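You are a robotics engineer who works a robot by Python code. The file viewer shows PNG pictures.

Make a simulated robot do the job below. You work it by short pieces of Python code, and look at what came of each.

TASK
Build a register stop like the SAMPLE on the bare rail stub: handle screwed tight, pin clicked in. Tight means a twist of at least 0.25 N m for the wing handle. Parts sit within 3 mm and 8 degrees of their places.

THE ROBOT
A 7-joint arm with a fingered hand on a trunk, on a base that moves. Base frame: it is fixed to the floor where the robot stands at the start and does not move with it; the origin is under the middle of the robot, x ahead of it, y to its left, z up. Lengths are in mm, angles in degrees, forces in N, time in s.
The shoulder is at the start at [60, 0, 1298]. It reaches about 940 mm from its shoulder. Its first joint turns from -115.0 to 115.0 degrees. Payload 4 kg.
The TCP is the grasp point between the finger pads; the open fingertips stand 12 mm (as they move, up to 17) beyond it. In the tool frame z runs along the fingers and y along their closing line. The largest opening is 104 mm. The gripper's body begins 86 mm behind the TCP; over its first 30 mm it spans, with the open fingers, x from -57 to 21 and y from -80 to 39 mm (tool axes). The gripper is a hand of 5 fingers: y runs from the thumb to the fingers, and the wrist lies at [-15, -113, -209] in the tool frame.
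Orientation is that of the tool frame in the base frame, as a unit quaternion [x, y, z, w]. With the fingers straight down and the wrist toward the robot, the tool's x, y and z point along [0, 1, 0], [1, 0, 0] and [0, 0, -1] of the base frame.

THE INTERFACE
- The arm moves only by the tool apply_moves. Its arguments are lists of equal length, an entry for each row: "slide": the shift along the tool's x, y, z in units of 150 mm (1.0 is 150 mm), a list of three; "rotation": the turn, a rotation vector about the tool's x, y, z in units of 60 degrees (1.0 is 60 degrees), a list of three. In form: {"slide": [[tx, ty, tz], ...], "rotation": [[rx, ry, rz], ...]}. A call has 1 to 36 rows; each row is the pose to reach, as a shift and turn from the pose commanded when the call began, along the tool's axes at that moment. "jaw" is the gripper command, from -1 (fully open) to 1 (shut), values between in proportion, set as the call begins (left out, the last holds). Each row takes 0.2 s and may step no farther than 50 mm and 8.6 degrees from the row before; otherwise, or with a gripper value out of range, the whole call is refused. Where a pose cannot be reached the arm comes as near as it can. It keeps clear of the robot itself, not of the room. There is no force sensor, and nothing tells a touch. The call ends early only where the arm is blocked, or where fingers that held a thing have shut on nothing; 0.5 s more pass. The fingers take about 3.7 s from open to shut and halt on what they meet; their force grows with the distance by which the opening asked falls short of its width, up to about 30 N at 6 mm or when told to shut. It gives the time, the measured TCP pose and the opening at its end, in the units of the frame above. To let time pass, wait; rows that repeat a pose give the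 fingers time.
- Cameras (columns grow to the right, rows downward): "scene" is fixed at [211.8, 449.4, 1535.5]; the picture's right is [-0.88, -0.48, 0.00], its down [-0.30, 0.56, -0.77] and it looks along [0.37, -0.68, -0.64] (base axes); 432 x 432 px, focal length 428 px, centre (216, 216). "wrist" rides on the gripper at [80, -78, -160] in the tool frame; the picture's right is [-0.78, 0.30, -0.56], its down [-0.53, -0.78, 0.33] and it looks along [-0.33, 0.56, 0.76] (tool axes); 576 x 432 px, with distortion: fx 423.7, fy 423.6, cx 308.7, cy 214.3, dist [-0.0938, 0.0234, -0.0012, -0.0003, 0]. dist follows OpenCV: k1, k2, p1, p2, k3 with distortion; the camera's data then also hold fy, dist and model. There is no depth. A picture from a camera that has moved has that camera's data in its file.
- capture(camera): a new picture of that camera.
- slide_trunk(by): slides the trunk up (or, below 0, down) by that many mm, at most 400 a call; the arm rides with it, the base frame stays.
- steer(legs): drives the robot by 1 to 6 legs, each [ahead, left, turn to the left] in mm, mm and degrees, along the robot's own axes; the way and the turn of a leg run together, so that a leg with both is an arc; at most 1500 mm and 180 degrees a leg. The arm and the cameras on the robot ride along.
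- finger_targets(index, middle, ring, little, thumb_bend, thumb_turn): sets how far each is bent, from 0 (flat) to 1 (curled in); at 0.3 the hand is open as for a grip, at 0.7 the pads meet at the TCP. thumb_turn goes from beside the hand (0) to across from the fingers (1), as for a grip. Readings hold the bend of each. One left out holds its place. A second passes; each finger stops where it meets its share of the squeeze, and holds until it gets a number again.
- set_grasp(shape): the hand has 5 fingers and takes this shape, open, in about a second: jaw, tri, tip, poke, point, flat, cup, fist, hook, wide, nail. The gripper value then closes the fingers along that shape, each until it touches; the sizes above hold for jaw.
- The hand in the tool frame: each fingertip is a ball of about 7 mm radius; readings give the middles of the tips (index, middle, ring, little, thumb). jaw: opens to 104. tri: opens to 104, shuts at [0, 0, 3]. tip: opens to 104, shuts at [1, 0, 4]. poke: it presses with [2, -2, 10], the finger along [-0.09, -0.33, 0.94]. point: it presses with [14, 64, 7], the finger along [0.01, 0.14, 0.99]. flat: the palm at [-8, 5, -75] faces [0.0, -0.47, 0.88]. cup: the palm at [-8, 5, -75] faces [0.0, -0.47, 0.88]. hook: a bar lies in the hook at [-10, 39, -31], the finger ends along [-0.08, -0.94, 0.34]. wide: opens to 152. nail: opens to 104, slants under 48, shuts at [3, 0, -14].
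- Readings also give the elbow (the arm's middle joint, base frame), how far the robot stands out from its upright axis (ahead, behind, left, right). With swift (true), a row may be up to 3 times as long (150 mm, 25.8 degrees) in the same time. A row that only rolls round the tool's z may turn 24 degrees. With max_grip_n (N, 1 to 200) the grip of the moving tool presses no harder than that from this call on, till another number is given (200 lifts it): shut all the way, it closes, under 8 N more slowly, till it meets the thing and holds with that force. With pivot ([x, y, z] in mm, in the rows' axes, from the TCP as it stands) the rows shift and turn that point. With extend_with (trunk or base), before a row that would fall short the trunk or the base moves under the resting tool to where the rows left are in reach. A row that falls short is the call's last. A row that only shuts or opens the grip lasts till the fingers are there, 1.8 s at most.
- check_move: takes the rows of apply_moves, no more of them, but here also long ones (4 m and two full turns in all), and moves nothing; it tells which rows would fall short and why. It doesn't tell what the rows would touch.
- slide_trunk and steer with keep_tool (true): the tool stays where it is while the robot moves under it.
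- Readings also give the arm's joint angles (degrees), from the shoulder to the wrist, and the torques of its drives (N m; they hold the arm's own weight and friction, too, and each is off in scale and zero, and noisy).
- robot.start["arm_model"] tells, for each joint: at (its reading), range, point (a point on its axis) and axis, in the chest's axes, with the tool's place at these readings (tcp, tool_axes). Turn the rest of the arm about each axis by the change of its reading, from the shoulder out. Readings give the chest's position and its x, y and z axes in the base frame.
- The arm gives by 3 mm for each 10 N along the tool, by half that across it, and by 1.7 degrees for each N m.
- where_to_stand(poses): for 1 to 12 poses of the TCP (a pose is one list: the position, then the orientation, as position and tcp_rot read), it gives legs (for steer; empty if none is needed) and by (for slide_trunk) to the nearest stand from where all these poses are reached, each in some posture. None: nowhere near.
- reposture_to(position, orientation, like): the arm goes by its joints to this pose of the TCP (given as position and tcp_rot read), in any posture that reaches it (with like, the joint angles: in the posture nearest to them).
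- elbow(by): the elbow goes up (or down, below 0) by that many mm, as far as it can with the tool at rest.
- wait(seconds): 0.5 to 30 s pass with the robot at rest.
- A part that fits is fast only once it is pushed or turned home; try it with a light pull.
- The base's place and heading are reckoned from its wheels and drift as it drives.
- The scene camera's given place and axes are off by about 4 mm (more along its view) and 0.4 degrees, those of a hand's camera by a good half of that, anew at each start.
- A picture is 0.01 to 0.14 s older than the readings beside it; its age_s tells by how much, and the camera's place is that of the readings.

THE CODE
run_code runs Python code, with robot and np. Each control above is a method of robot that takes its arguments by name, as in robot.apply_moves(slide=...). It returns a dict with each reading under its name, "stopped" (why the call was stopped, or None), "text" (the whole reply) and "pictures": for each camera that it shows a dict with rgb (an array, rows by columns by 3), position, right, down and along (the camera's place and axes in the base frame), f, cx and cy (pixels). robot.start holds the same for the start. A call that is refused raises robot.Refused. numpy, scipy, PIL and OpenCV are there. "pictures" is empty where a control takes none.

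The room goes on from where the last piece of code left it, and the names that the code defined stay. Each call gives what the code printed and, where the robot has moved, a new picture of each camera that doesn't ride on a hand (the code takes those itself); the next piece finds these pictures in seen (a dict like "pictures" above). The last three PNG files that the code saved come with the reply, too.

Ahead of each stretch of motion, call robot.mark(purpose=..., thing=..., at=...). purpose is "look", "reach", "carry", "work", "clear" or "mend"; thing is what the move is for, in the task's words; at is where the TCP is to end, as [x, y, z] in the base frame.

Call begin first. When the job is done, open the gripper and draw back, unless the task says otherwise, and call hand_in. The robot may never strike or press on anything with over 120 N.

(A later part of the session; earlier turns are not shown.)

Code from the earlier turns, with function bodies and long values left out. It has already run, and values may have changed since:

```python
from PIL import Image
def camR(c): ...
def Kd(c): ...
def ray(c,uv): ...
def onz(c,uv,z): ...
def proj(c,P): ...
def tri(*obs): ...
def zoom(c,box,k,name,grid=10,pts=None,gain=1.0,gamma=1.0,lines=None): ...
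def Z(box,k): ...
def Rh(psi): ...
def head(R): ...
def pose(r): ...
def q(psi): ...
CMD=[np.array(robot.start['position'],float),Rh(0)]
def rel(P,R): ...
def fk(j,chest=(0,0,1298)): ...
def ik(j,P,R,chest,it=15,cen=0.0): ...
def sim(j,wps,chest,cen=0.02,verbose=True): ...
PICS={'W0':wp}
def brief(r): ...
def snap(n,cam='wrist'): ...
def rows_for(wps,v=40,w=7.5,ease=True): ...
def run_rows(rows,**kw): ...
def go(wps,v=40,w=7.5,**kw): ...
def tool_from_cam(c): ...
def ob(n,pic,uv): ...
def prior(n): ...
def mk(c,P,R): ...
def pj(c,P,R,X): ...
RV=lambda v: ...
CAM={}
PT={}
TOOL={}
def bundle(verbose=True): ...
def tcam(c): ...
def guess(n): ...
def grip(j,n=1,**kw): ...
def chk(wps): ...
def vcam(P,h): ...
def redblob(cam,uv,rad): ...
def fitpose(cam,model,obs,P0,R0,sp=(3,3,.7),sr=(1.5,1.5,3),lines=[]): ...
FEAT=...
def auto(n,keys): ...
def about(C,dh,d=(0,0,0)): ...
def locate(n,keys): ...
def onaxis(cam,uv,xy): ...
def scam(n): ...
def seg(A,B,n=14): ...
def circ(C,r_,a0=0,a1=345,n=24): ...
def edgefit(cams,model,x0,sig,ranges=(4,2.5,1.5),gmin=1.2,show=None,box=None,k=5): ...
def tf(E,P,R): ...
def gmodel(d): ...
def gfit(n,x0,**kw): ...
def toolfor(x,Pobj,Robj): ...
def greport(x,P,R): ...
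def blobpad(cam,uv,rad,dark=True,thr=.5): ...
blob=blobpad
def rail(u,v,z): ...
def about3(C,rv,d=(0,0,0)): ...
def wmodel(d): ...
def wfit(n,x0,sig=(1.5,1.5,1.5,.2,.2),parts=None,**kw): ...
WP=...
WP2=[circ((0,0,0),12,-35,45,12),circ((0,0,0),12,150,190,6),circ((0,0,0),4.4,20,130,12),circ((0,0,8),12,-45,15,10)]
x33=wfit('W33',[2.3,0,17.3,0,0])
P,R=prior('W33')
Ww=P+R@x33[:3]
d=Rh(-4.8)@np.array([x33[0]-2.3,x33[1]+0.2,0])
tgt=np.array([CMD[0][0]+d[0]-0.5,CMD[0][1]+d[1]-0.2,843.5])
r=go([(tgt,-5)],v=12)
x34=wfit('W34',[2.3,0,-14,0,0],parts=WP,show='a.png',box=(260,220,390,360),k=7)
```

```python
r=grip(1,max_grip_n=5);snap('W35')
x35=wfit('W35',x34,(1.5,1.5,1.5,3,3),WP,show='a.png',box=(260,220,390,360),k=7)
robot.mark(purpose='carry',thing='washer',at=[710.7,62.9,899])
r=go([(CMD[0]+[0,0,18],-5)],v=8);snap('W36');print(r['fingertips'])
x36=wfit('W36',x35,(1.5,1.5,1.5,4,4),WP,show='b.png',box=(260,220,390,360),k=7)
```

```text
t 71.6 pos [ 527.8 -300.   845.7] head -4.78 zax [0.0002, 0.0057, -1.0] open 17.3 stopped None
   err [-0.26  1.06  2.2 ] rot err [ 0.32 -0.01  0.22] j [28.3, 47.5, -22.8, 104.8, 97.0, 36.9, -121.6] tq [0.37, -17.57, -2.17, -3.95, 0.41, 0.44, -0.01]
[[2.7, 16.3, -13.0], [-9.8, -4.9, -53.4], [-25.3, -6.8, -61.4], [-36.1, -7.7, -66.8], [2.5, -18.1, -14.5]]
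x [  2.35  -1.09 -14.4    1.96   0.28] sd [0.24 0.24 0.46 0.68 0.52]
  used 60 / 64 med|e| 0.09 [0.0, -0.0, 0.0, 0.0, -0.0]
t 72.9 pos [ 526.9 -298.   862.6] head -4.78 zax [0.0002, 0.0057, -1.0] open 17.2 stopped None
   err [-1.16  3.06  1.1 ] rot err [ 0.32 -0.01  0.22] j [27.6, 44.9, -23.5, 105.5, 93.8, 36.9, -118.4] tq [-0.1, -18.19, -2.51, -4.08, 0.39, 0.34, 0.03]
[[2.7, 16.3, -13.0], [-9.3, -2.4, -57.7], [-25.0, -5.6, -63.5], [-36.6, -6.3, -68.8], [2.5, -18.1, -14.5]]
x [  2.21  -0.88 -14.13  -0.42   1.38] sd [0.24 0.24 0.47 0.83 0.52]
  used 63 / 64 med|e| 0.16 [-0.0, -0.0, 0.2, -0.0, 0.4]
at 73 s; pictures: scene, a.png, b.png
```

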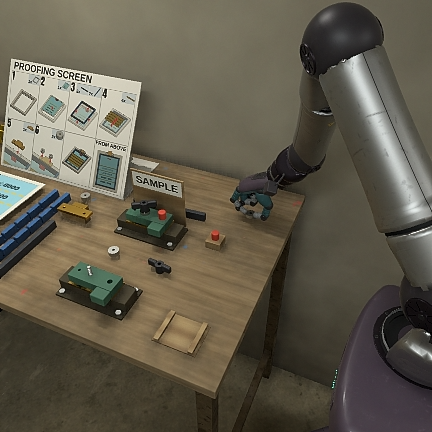

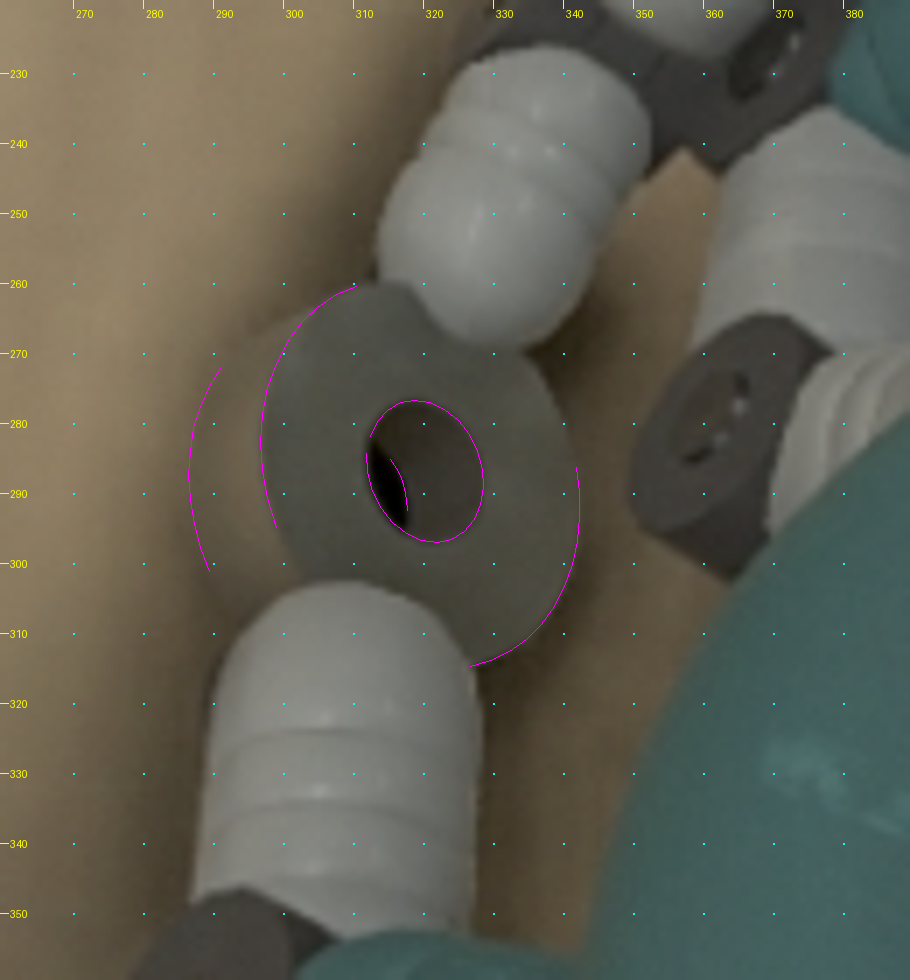

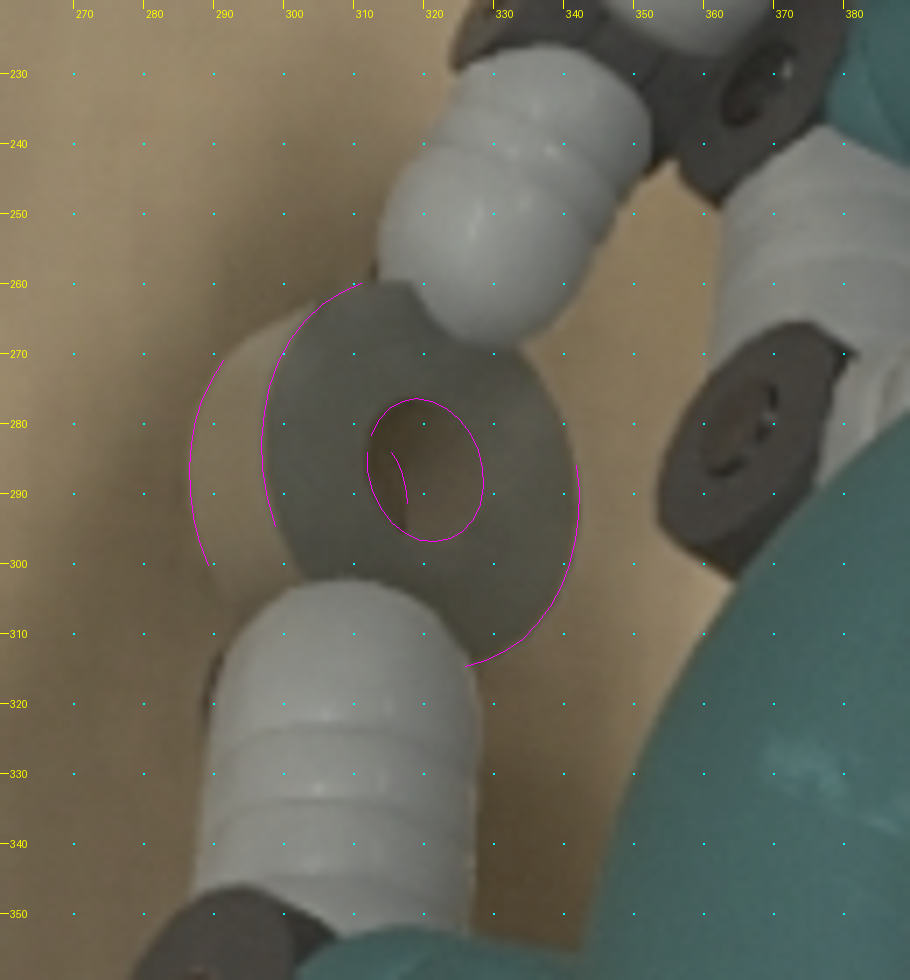

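```python
ST=PT['stud'].copy();H=35
Pt=np.array([ST[0],ST[1],0])-Rh(H)@np.array([2.3,-0.9,0])+[-0.7,-1.7,924.5]
path=[((530,-285,912),-3),((560,-150,935),12),((660,15,935),28),(Pt,H)]
t=chk(path+[(Pt-[0,0,26],H)]);print(t)
if t.startswith('every'):
    r=go(path,v=35);snap('W37');snap('S37','scene');print(r['fingertips'])
    x37=wfit('W37',x36,(1.5,1.5,1.5,4,4),WP)
    FEAT['sock']=(20,True);FEAT['gs']=(10,True)
    P,R=locate('W37',['bolt2','sock','gs','spot1'])
    print('washer bottom',P+R@(x37[:3]+RV([*x37[3:],0])@[0,0,8]),ST)
    zoom(CAM['W37'],(240,220,390,360),7,'a.png',gamma=.7,lines=[proj(CAM['W37'],circ(ST,3.2)[0]),proj(CAM['W37'],circ(ST-[0,0,20.8],4.0)[0])]+[proj(tcam(PICS['W37']),e[0]) for e in tf(WP,x37[:3],RV([*x37[3:],0]))])
    Image.fromarray(PICS['W37']['rgb']).resize((1152,864),Image.LANCZOS).save('b.png')
```

```text
every row is in reach
fingertips at the last pose, as now bent (base frame): [[724.0, 73.0, 911.0], [715.0, 52.0, 955.0], [722.0, 37.0, 962.0], [729.0, 27.0, 967.0], [696.0, 53.0, 913.0]]
t 77.3 pos [713.5  56.4 925.3] head 34.97 zax [0.0001, 0.0045, -1.0] open 17.6 stopped None
   err [ 1.37 -3.4   0.8 ] rot err [ 0.26 -0.   -0.03] j [-9.0, 44.6, -16.8, 86.9, 66.4, 35.3, -86.8] tq [0.74, -20.61, -1.66, -6.01, 0.53, 0.07, -0.03]
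[[2.6, 15.1, -13.1], [-9.3, -2.4, -57.7], [-24.7, -4.5, -64.0], [-36.6, -6.3, -68.8], [2.5, -18.1, -14.5]]
x [  1.89  -0.84 -13.7    1.31   0.17] sd [0.23 0.23 0.45 0.7  0.52]
  used 61 / 64 med|e| 0.13 [-0.1, -0.0, 0.0, 0.0, 0.0]
bolt2 [149.5 446. ] [ 0.54 -4.15] [14.24 35.8 ] False
sock [195.56 347.54] [-1.51  2.42] [18.53 25.61] True
gs [313.08 259.  ] [ 2.38 -6.05] [1.23 2.47] False
spot1 [425.71 285.55] [9.34 5.93] None False
tool W37 [714.05  57.1  925.17] head 35.03 corr [ 0.95  0.53  0.19  0.   -0.   -0.01] cost 2.2
washer bottom [712.11  58.07 930.88] [710.77  62.87 925.06]
at 77 s; pictures: scene, a.png, b.png
```

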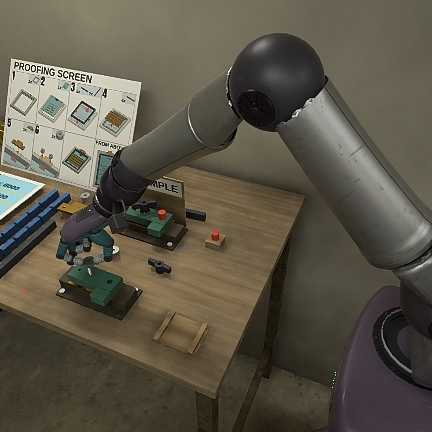

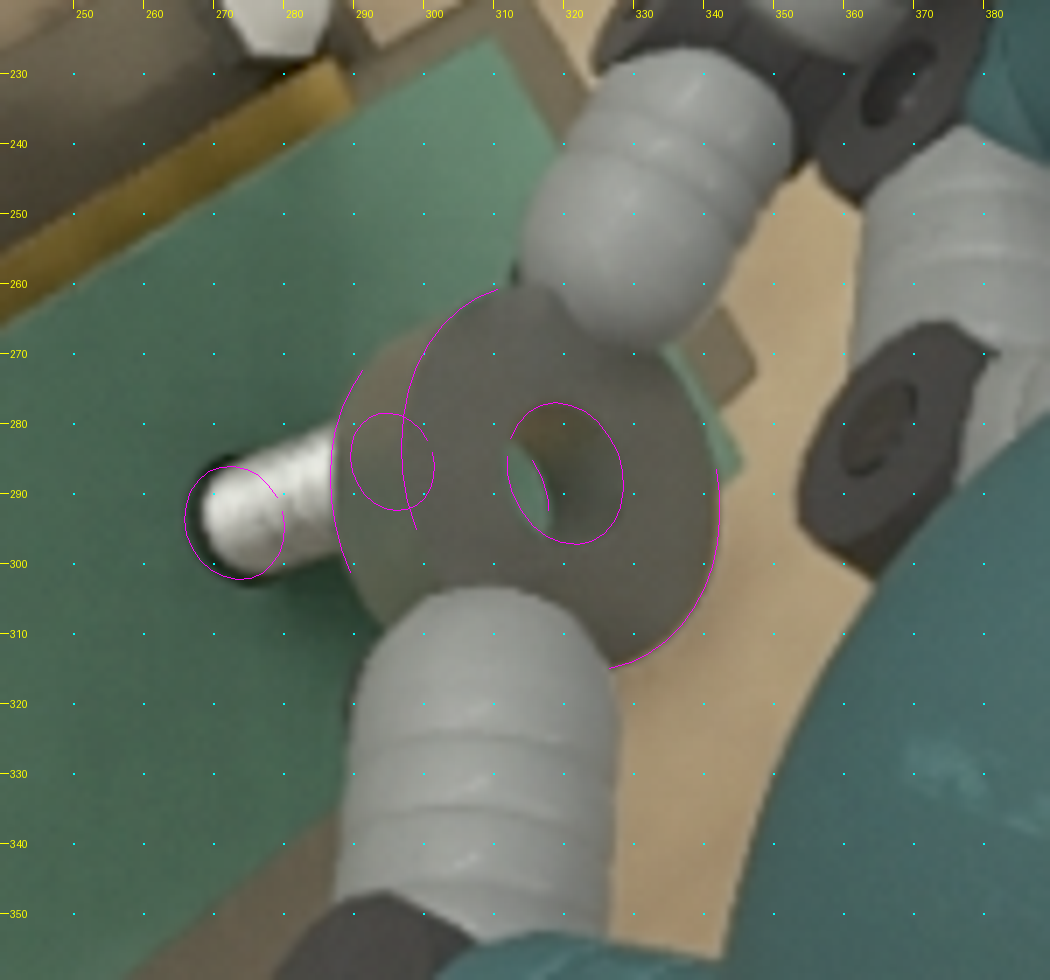

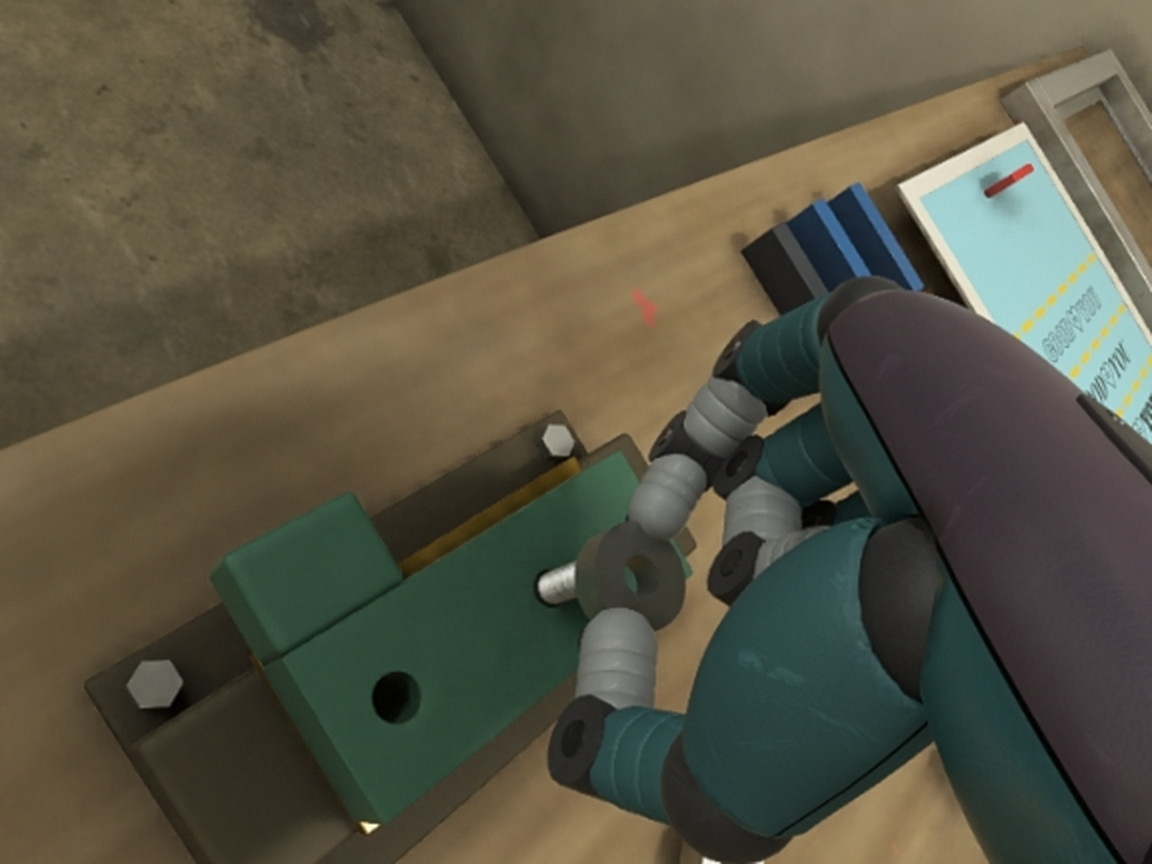

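```python
def auto(n,keys,g=None):
    g=g or guess(n)
    for k in keys:
        rad,dk=FEAT[k];u=proj(g,PT[k])[0];dep=(PT[k]-g['position'])@g['along']
        if k.startswith('bolt'):rad=int(6.2*423/dep*1.55)
        try:
            if dk=='red':p=redblob(g,u,rad);ev=None
            else:p,ev=blob(g,u,rad,dk,(.75 if k=='sock' else .4) if dk else .5)
        except Exception as e: print(k,'none');continue
        ok=np.linalg.norm(p-u)<4;print(k,p,p-u,ev,ok)
        if ok:ob(k,n,p)
def wreport(x,P,R):
    Bt=P+R@(x[:3]+RV([*x[3:5],0])@[0,0,8]);print('washer bottom',Bt,'stud',ST,'off',Bt-ST);return Bt
P,R=locate('W37',['bolt3','bolt4','sock']);Bt=wreport(x37,P,R)
e=ST-Bt
r=go([(CMD[0]+[e[0],e[1],-3.5],H)]);snap('W38')
x38=wfit('W38',x37,(1.5,1.5,.5,4,4),WP);P,R=locate('W38',['bolt3','bolt4','sock']);Bt=wreport(x38,P,R)
zoom(CAM['W38'],(240,220,390,360),7,'a.png',gamma=.7,lines=[proj(CAM['W38'],circ(ST,3.2)[0]),proj(CAM['W38'],circ(ST-[0,0,20],4.0)[0])])
```

```text
bolt3 [278.5  219.19] [0.69 1.15] [13.76 15.38] True
bolt4 [ 76.92 341.43] [2.29 3.09] [23.58 26.26] True
sock [197.55 348.29] [0.48 3.17] [24.72 26.79] True
tool W37 [713.15  57.87 925.27] head 34.96 corr [ 0.05  1.3   0.29  0.01  0.08 -0.08] cost 12.2
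washer bottom [711.23  58.83 930.98] stud [710.77  62.87 925.06] off [ 0.45 -4.04  5.91]
t 77.8 pos [712.6  63.  921.1] head 34.97 zax [-0.0026, 0.0036, -1.0] open 17.6 stopped None
   err [ 0.93 -0.84  0.1 ] rot err [ 0.21  0.15 -0.03] j [-9.4, 44.9, -16.4, 87.1, 66.8, 34.5, -86.9] tq [0.0, -19.7, -1.38, -5.94, 0.62, -0.1, -0.05]
x [  1.99  -1.03 -13.95   0.84   0.67] sd [0.18 0.19 0.35 0.73 0.5 ]
  used 61 / 64 med|e| 0.11 [-0.0, 0.0, 0.1, 0.0, -0.0]
bolt3 [286.2  224.57] [-0.01  0.05] [13.89 15.91] True
bolt4 [ 84.43 350.92] [1.06 1.35] [23.97 26.67] True
sock [208.07 358.53] [-0.62  1.23] [24.93 27.37] True
tool W38 [712.57  63.47 921.45] head 34.96 corr [ 0.09  0.4   0.31  0.01  0.07 -0.07] cost 7.9
washer bottom [710.46  64.51 927.4 ] stud [710.77  62.87 925.06] off [-0.32  1.64  2.34]
at 78 s; pictures: scene, a.png
```

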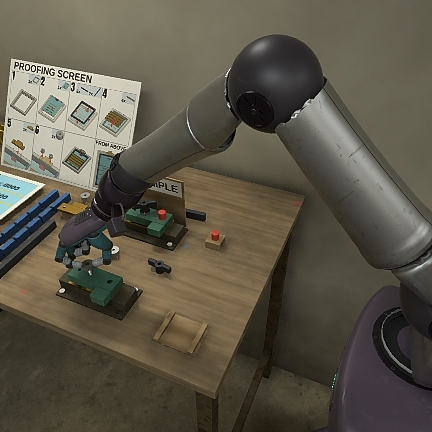

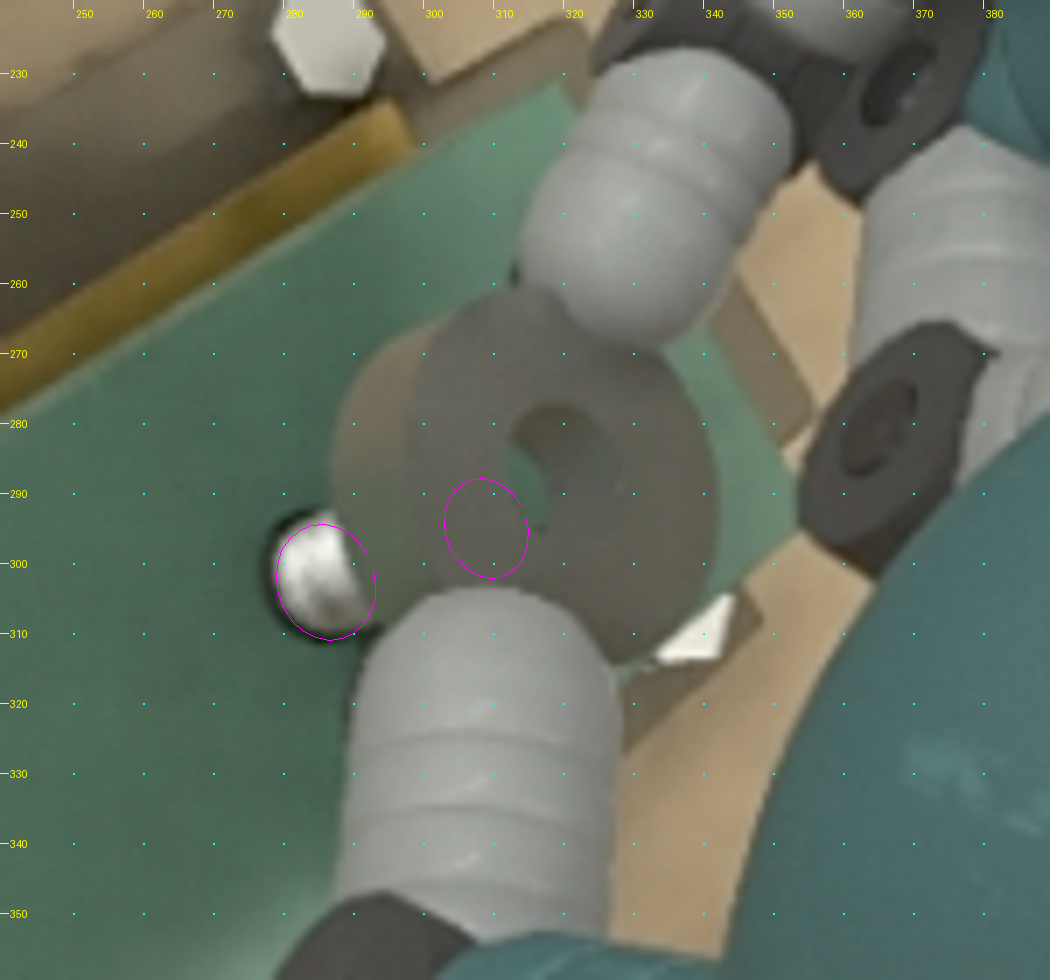

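```python
bundle(False);ST=PT['stud'].copy()
x38=wfit('W38',x38,(1.5,1.5,.5,4,4),WP);Bt=wreport(x38,*TOOL['W38']);e=ST-Bt
r=go([(CMD[0]+[e[0],e[1],-1.8],H)]);snap('W39')
x39=wfit('W39',x38,(1.5,1.5,.5,4,4),WP);P,R=locate('W39',['bolt3','bolt4','sock']);Bt=wreport(x39,P,R);e=ST-Bt
n='W39'
if np.hypot(*e[:2])<1.0:
    r=go([(CMD[0]+[e[0]*.7,e[1]*.7,-1.5],H),(CMD[0]+[e[0]*.7,e[1]*.7,-8],H)],v=3);snap('W40');n='W40'
    x40=wfit('W40',x39,(1.5,1.5,1,4,4),WP);P,R=locate('W40',['bolt3','bolt4','sock']);Bt=wreport(x40,P,R)
zoom(CAM[n],(240,220,390,360),7,'a.png',gamma=.7,lines=[proj(CAM[n],circ(ST,3.2)[0]),proj(CAM[n],circ(ST-[0,0,20],4.0)[0])])
```

```text
cost 59.0 dof 246 handeye [ 2.27 -0.39  0.52 -0.08 -0.04  0.07] sd [0.33 0.29 1.86 0.07 0.06 0.05]
x [  2.21  -1.05 -14.07   0.88   0.7 ] sd [0.18 0.19 0.35 0.73 0.5 ]
  used 61 / 64 med|e| 0.11 [-0.0, 0.0, 0.1, 0.0, -0.0]
washer bottom [710.36  64.27 927.37] stud [710.85  62.83 924.97] off [-0.49  1.44  2.4 ]
t 78.4 pos [712.6  62.  918.8] head 34.97 zax [-0.0026, 0.0036, -1.0] open 17.6 stopped None
   err [ 0.44 -0.4  -0.4 ] rot err [ 0.21  0.15 -0.03] j [-9.2, 45.1, -16.2, 87.0, 67.0, 34.4, -87.2] tq [0.93, -19.65, -1.34, -6.35, 0.63, -0.08, -0.05]
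x [  2.11  -0.89 -13.81   0.85  -0.13] sd [0.18 0.18 0.35 0.72 0.54]
  used 61 / 64 med|e| 0.11 [-0.1, -0.1, 0.1, 0.0, -0.0]
bolt3 [286.6  223.21] [-0.76  0.87] [13.82 16.45] True
bolt4 [ 83.11 350.18] [-1.02  1.68] [24.36 27.04] True
sock [207.87 357.81] [-1.15  1.85] [25.03 27.73] True
tool W39 [713.23  62.45 919.4 ] head 35.00 corr [ 0.66  0.38  0.23  0.    0.   -0.03] cost 1.5
washer bottom [711.2   63.57 925.22] stud [710.85  62.83 924.97] off [0.36 0.74 0.25]
t 79.5 pos [713.2  62.2 911.3] head 34.97 zax [-0.0026, 0.0036, -1.0] open 17.6 stopped None
   err [1.29 0.31 0.1 ] rot err [ 0.21  0.15 -0.03] j [-8.7, 45.8, -15.4, 87.3, 67.9, 33.5, -88.5] tq [0.55, -20.83, -1.07, -5.73, 0.59, 0.03, -0.04]
x [  2.17  -1.03 -14.07   6.33   0.31] sd [0.23 0.23 0.44 1.04 0.54]
  used 60 / 64 med|e| 0.35 [0.1, 0.1, 0.1, -0.1, -1.4]
bolt3 [294.43 219.29] [-0.14 -0.05] [13.79 16.39] True
bolt4 [ 87.65 348.61] [ 0.23 -0.27] [25.21 27.83] True
sock [217.39 356.31] [-0.16 -0.26] [25.74 28.68] True
tool W40 [712.41  62.89 911.34] head 34.99 corr [-0.11 -0.07  0.22  0.    0.01  0.  ] cost 0.3
washer bottom [709.59  63.59 917.46] stud [710.85  62.83 924.97] off [-1.26  0.76 -7.51]
at 80 s; pictures: scene, a.png
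```

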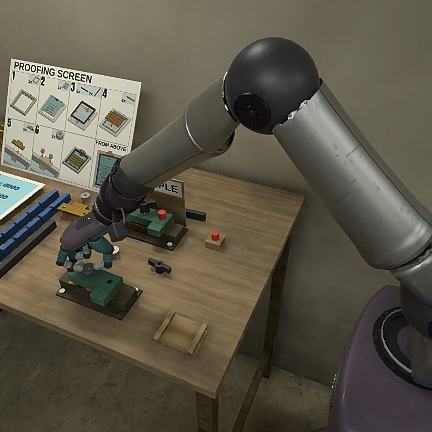

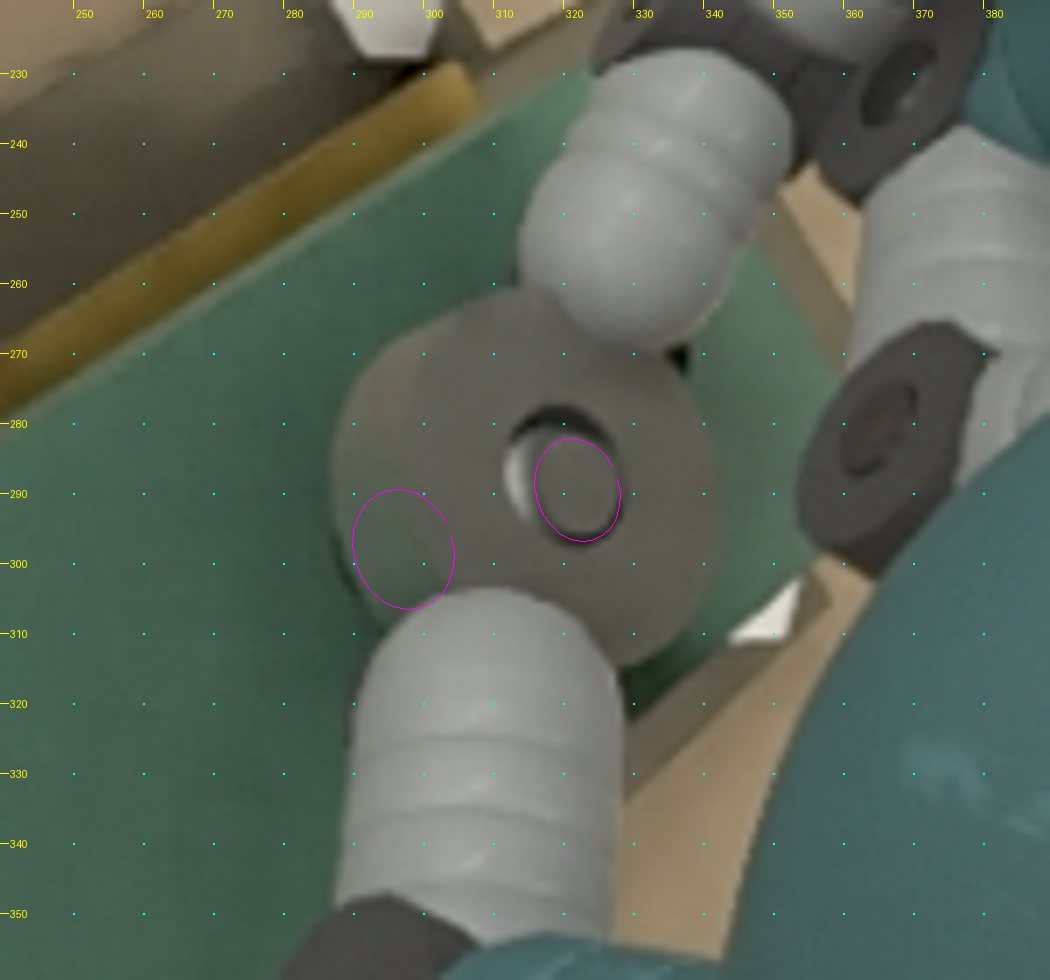

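```python
r=go([(CMD[0]+[0.4,-0.4,-3],H),(CMD[0]+[0.5,-0.5,-12.8],H)],v=5)
robot.mark(purpose='clear',thing='washer',at=[712,61,945])
r=grip(0.3)
r=go([(CMD[0]+[0,0,47],H)],v=25);snap('W41')
Image.fromarray(PICS['W41']['rgb']).resize((1152,864),Image.LANCZOS).save('a.png')
path=[((670,5,940),62),((627.3,-52,903),91)]
t=chk(path+[((627.3,-52,868),91),((627.3,-52,920),91),((710.8,62.8,950),100),((710.8,62.8,940),100),((710.8,62.8,940),0),((710.8,62.8,940),-100)]);print(t)
robot.mark(purpose='reach',thing='wing handle',at=[627.8,-51.1,868])
r=robot.set_grasp(shape='tri');brief(r)
r=go(path,jaw=0.2,max_grip_n=15);snap('W42');snap('S42','scene');print(r['fingertips'])
Image.fromarray(PICS['W42']['rgb']).resize((1152,864),Image.LANCZOS).save('b.png')
zoom(PICS['W42'],(200,250,350,370),8,'c.png',gamma=.55)
```

```text
t 80.8 pos [713.2  63.6 899.1] head 34.97 zax [0.0001, 0.0045, -1.0] open 17.9 stopped None
   err [0.79 2.21 0.7 ] rot err [ 0.26 -0.   -0.03] j [-7.8, 47.0, -14.1, 87.3, 69.3, 32.4, -90.6] tq [0.74, -18.99, -1.34, -5.36, 0.33, 0.02, -0.03]
t 82.2 pos [713.7  62.5 898.3] head 34.97 zax [-0.0026, 0.0036, -1.0] open 39.9 stopped None
   err [ 1.29  1.11 -0.1 ] rot err [ 0.21  0.15 -0.03] j [-7.7, 47.2, -14.0, 87.3, 69.3, 32.3, -90.6] tq [0.53, -20.33, -1.34, -5.66, 0.54, -0.03, -0.02]
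[[1.4, 24.7, -14.9], [-8.8, -3.4, -50.6], [-24.1, -7.0, -58.1], [-36.3, -8.5, -65.2], [0.5, -24.9, -16.1]]
t 83.3 pos [710.4  61.8 946.2] head 34.97 zax [0.0001, 0.0045, -1.0] open 36.5 stopped None
   err [-2.01  0.41  0.8 ] rot err [ 0.26 -0.   -0.03] j [-10.0, 42.2, -17.3, 87.0, 63.2, 36.1, -82.9] tq [-0.03, -20.0, -1.96, -6.64, 0.44, 0.0, 0.03]
every row is in reach
fingertips at the last pose, as now bent (base frame): [[708.0, 38.0, 954.0], [703.0, 70.0, 987.0], [688.0, 75.0, 995.0], [677.0, 78.0, 1002.0], [717.0, 89.0, 955.0]]
t 84.2 pos [710.3  62.1 946.2] head 34.97 zax [0.0001, 0.0045, -1.0] open 97.4 stopped None
   err [-2.11  0.71  0.8 ] rot err [ 0.26 -0.   -0.03] j [-10.0, 42.2, -17.3, 87.0, 63.2, 36.1, -82.9] tq [0.48, -19.67, -1.64, -6.36, 0.58, -0.06, 0.0]
t 87.0 pos [627.9 -51.5 903.4] head 90.92 zax [0.002, 0.002, -1.0] open 43.0 stopped None
   err [0.6 0.5 0.4] rot err [ 0.12 -0.11 -0.08] j [10.0, 51.5, -12.1, 76.8, 46.3, 74.1, -131.8] tq [-0.22, -20.24, -0.5, -5.76, 0.76, 0.52, 0.04]
[[8.2, 27.9, 4.3], [-8.7, 28.2, 3.4], [-24.1, -6.9, -55.0], [-37.0, -7.9, -61.0], [0.4, -29.4, 2.4]]
at 87 s; pictures: scene, a.png, b.png, c.png
```

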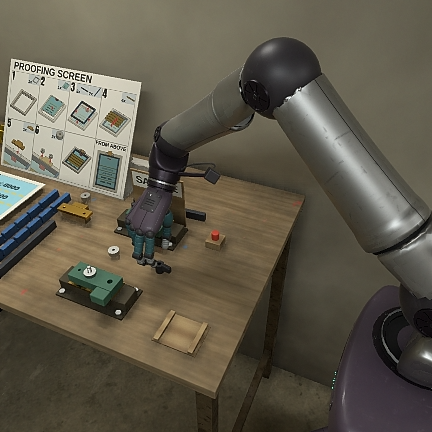

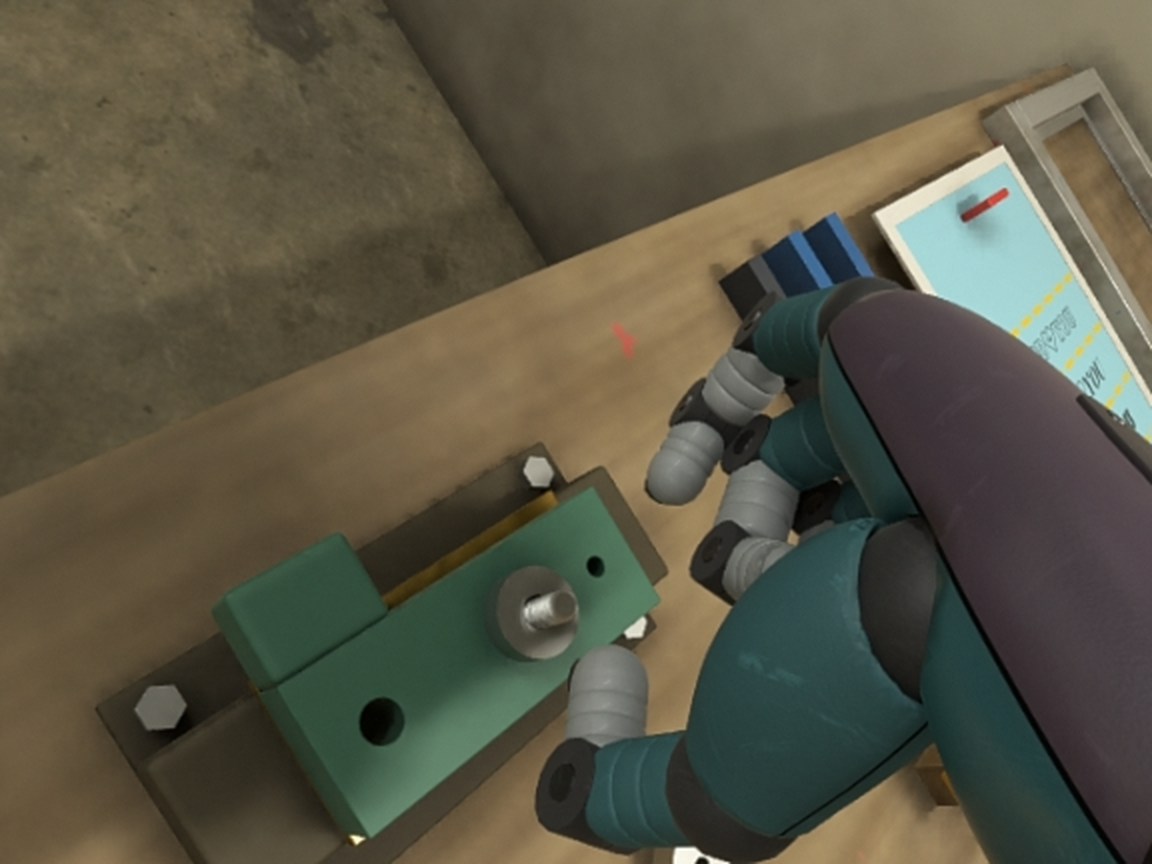

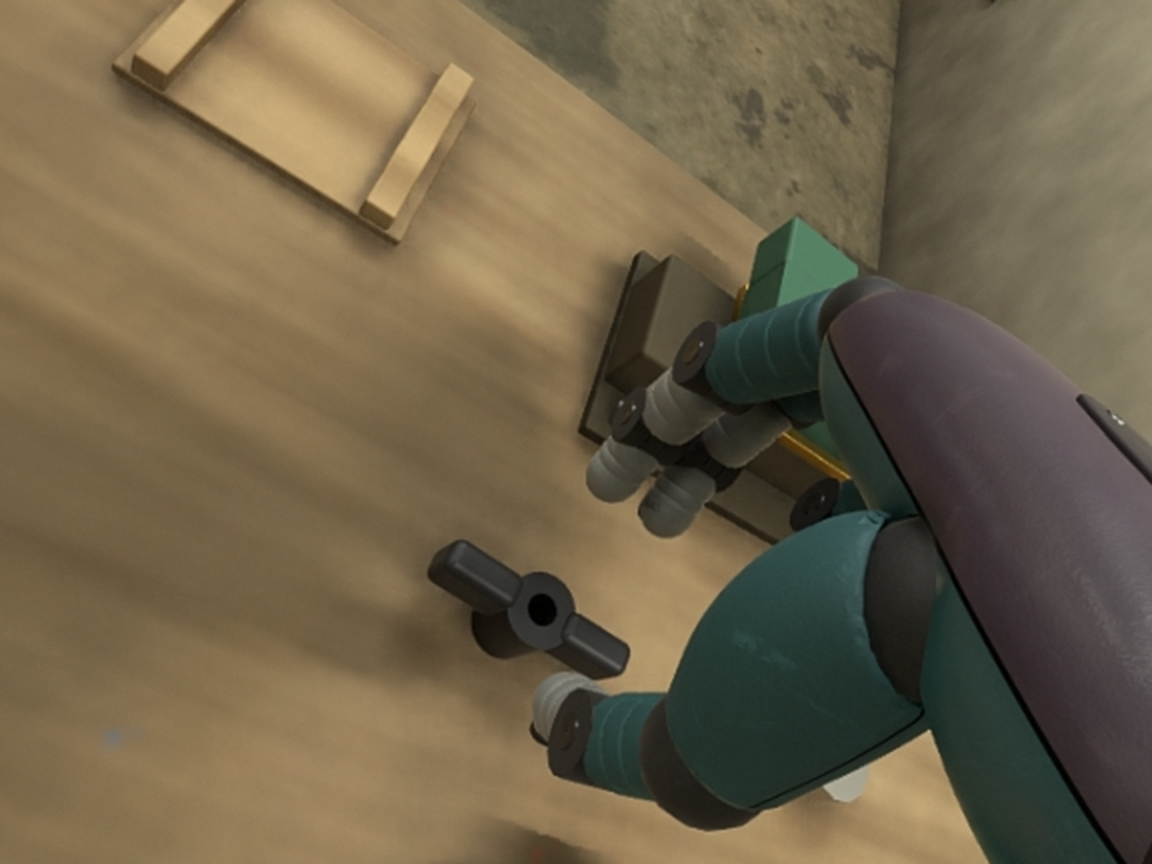

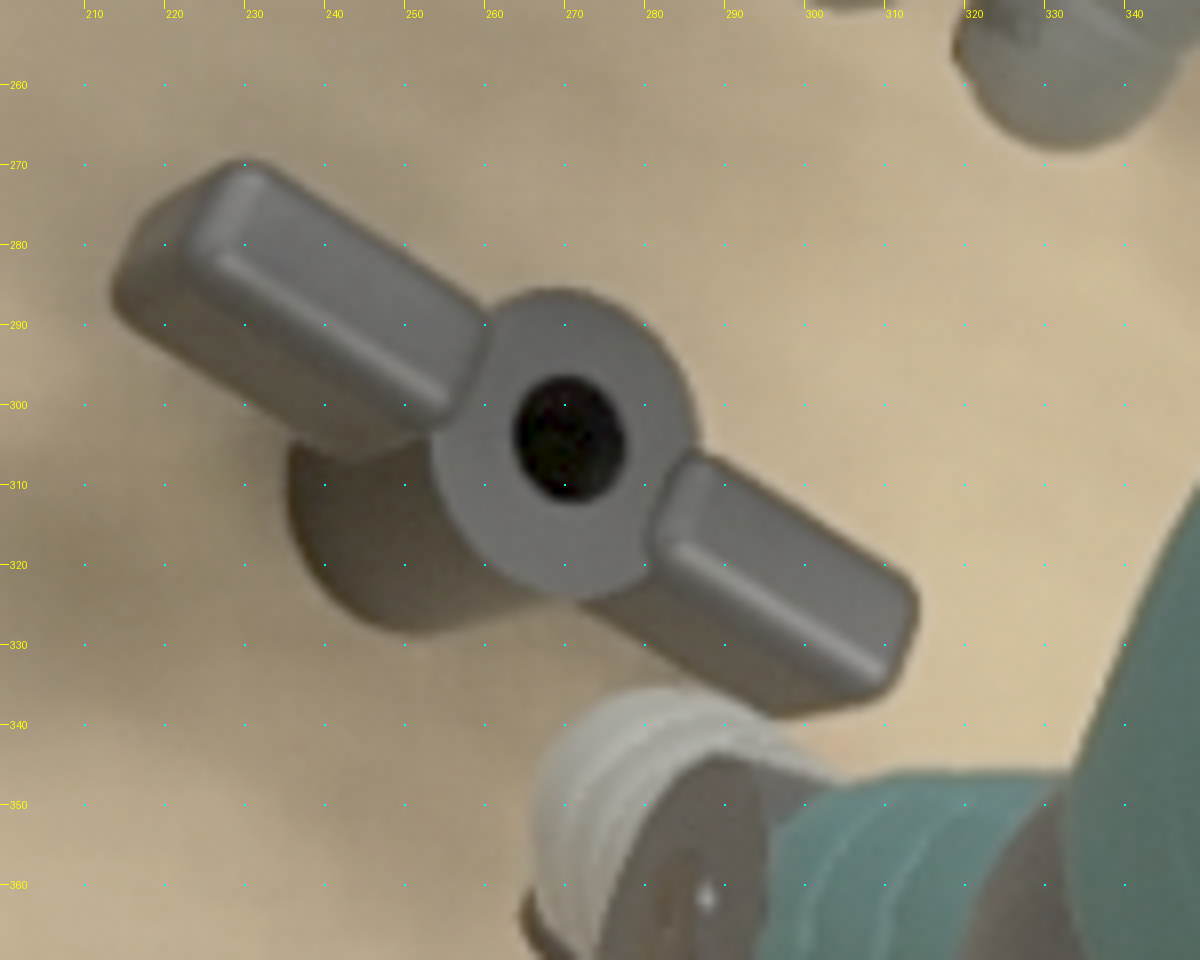

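```python
auto('W41',['bolt3','bolt4','sock','gs']);FEAT['handle']=(13,True);auto('W42',['handle']);bundle(False);ST=PT['stud'].copy()
def hmodel(d,held=False):
    R_,rh,Hh,w,zt,zb,L=d
    E=[circ((0,0,0),rh),seg((14 if not held else 17,w,zt),(25,w,zt),8),seg((12,-w,zb),(25,-w,zb),8),seg((L,-2.5,zb),(L,2.5,zb),4),seg((-L,-2.5,zt),(-L,2.5,zt),4),seg((L,w,1.5),(L,w,10),5)]
    if held:return E+[circ((0,0,Hh),R_,-45,-5,8),seg((-25,w,zt),(-20,w,zt),4)]
    return E+[circ((0,0,Hh),R_,-125,-5,16),seg((-25,w,zt),(-12,w,zt),8),circ((0,0,0),R_,45,135,12),circ((0,0,0),R_,-130,-40,12),seg((-24,-w,zb),(-17,-w,zb),5),seg((-L,-w,1.5),(-L,-w,9),5)]
P,R=TOOL['W42'];h0=R.T@(PT['handle']-P);print(P,h0,PT['handle'])
xh=edgefit(tcam(PICS['W42']),lambda x:tf(hmodel(x[6:]),x[:3],RV(x[3:6])),[*h0,0,0,0,10,4,22,4,-.5,12.5,28],[1,1,.3,.15,.15,4,1,1,1,1,1,1,1],gmin=.8,show='a.png',box=(200,250,350,370),k=8)
HD=xh[6:]
```

```text
bolt3 [268.66 235.17] [-0.57  0.71] [13.13 15.32] True
bolt4 [ 79.8  353.18] [-1.17  1.54] [21.75 24.22] True
sock [190.15 360.26] [-1.04  1.67] [22.6  24.63] True
gs [297.13 282.76] [-0.45  0.93] [7.9  9.82] True
handle [270.64 304.45] [-0.98 -0.16] [13.68 15.87] True
cost 62.2 dof 268 handeye [ 2.25 -0.31  0.63 -0.09 -0.04  0.07] sd [0.32 0.28 1.86 0.07 0.06 0.05]
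[628.96 -51.04 903.76] [ 1.21 -0.12 32.04] [627.82 -51.14 871.72]
x [ 1.24 -0.11 32.03 -0.01  0.06  2.74  9.92  4.11 21.81  4.12 -1.34 13.61 28.01] sd [0.13 0.13 0.29 0.14 0.14 0.14 0.05 0.05 0.24 0.08 0.19 0.28 0.09]
  used 109 / 111 med|e| 0.09 [-0.0, -0.1, 0.0, 0.4, 0.0, -0.0, -0.0, -0.0, -0.1, 0.1, -0.1, -0.1]
at 87 s; pictures: a.png
```

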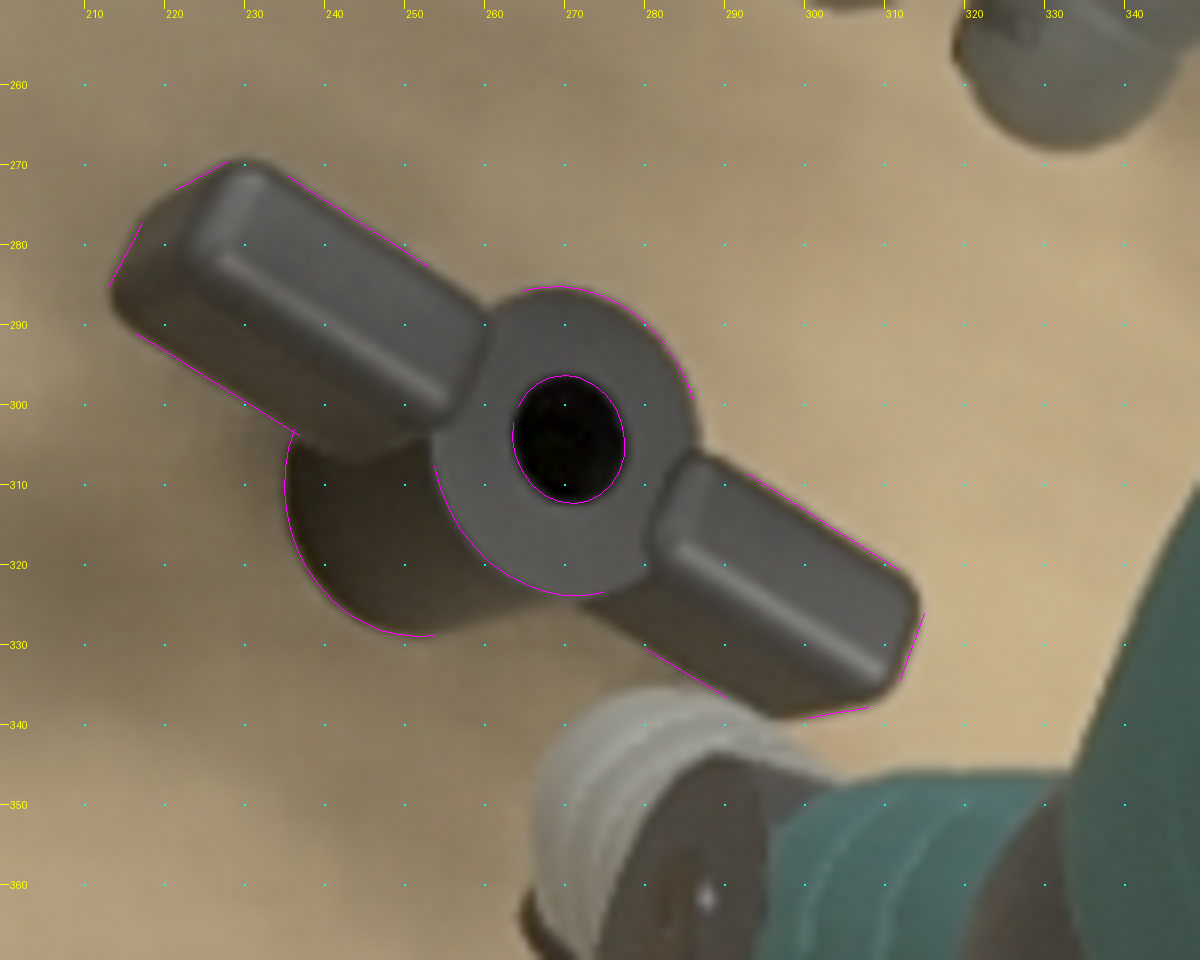

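```python
def hfit(n,x0,sig=(1.5,1.5,1.5,3,3,5),held=True,**kw):
    return edgefit(tcam(PICS[n]),lambda x:tf(hmodel(HD,held),x[:3],RV([x[3],x[4],0])@RV([0,0,x[5]])),x0,sig,gmin=.8,**kw)
r=go([((626.5,-52.6,867.8),88.3)],v=15,jaw=0.36);snap('W43');print(r['fingertips'])
x43=hfit('W43',[0,0.5,-3.3,0,0,0],(1.5,1.5,1.5,.2,.2,3),held=False,show='a.png',box=(230,220,380,350),k=7)
if np.hypot(x43[0],x43[1]-.5)<1.6:
    r=grip(1,max_grip_n=16);snap('W44');x44=hfit('W44',x43)
    robot.mark(purpose='carry',thing='wing handle',at=[710.8,62.8,943])
    r=go([(CMD[0]+[0,0,25],88.3)],v=12);snap('W45');print(r['fingertips'])
    x45=hfit('W45',x44,show='b.png',box=(230,220,380,350),k=7)
```

```text
t 88.2 pos [627.6 -51.5 867.9] head 88.28 zax [-0.002, 0.002, -1.0] open 33.8 stopped None
   err [1.1 1.1 0.1] rot err [ 0.12  0.11 -0.02] j [10.9, 54.7, -11.0, 77.8, 48.1, 69.8, -132.8] tq [0.66, -20.79, -0.55, -4.93, 0.71, 0.51, 0.01]
[[8.5, 24.3, 4.4], [-9.5, 24.2, 4.0], [-24.1, -6.9, -55.0], [-35.8, -7.9, -62.1], [-0.3, -23.0, 2.2]]
x [ 0.85  0.08 -4.79 -0.25 -0.08  0.1 ] sd [0.14 0.15 0.29 0.15 0.16 0.14]
  used 106 / 111 med|e| 0.19 [0.1, 0.2, -0.3, 0.2, -1.1, 0.2, 0.0, 0.3, 0.1, 0.1, -0.2, 0.5]
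t 90.3 pos [627.4 -51.3 867.8] head 88.28 zax [-0.002, 0.002, -1.0] open 12.8 stopped None
   err [0.9 1.3 0. ] rot err [ 0.12  0.11 -0.02] j [10.9, 54.7, -11.0, 77.9, 48.1, 69.7, -132.8] tq [0.47, -20.89, -0.79, -5.24, 0.58, 0.53, -0.02]
[[8.2, 13.5, 3.8], [-9.3, 11.0, 4.3], [-24.6, -6.3, -61.9], [-35.9, -7.0, -67.4], [0.2, -15.0, 2.8]]
x [ 1.33  0.3  -5.39  0.16  0.7   3.74] sd [0.18 0.21 0.4  0.49 0.37 0.3 ]
  used 62 / 65 med|e| 0.17 [0.2, 0.1, -0.1, -0.0, -0.9, 0.1, 0.2, 0.1]
t 91.5 pos [626.6 -52.6 891.7] head 88.28 zax [-0.002, 0.002, -1.0] open 12.5 stopped None
   err [ 0.1  0.  -1.1] rot err [ 0.12  0.11 -0.02] j [10.0, 52.0, -12.5, 78.3, 48.0, 71.9, -131.6] tq [0.2, -21.49, -1.03, -5.71, 0.57, 0.68, 0.03]
[[8.2, 13.5, 3.8], [-8.1, 11.6, 4.4], [-25.3, -4.0, -65.1], [-36.9, -5.0, -71.2], [0.2, -15.0, 2.8]]
x [ 1.66  0.08 -5.09 -0.47 -0.15  5.64] sd [0.17 0.19 0.36 0.48 0.34 0.3 ]
  used 61 / 65 med|e| 0.13 [0.3, 0.1, -0.1, 0.1, 0.0, 0.1, 0.1, 0.3]
at 92 s; pictures: scene, a.png, b.png
```

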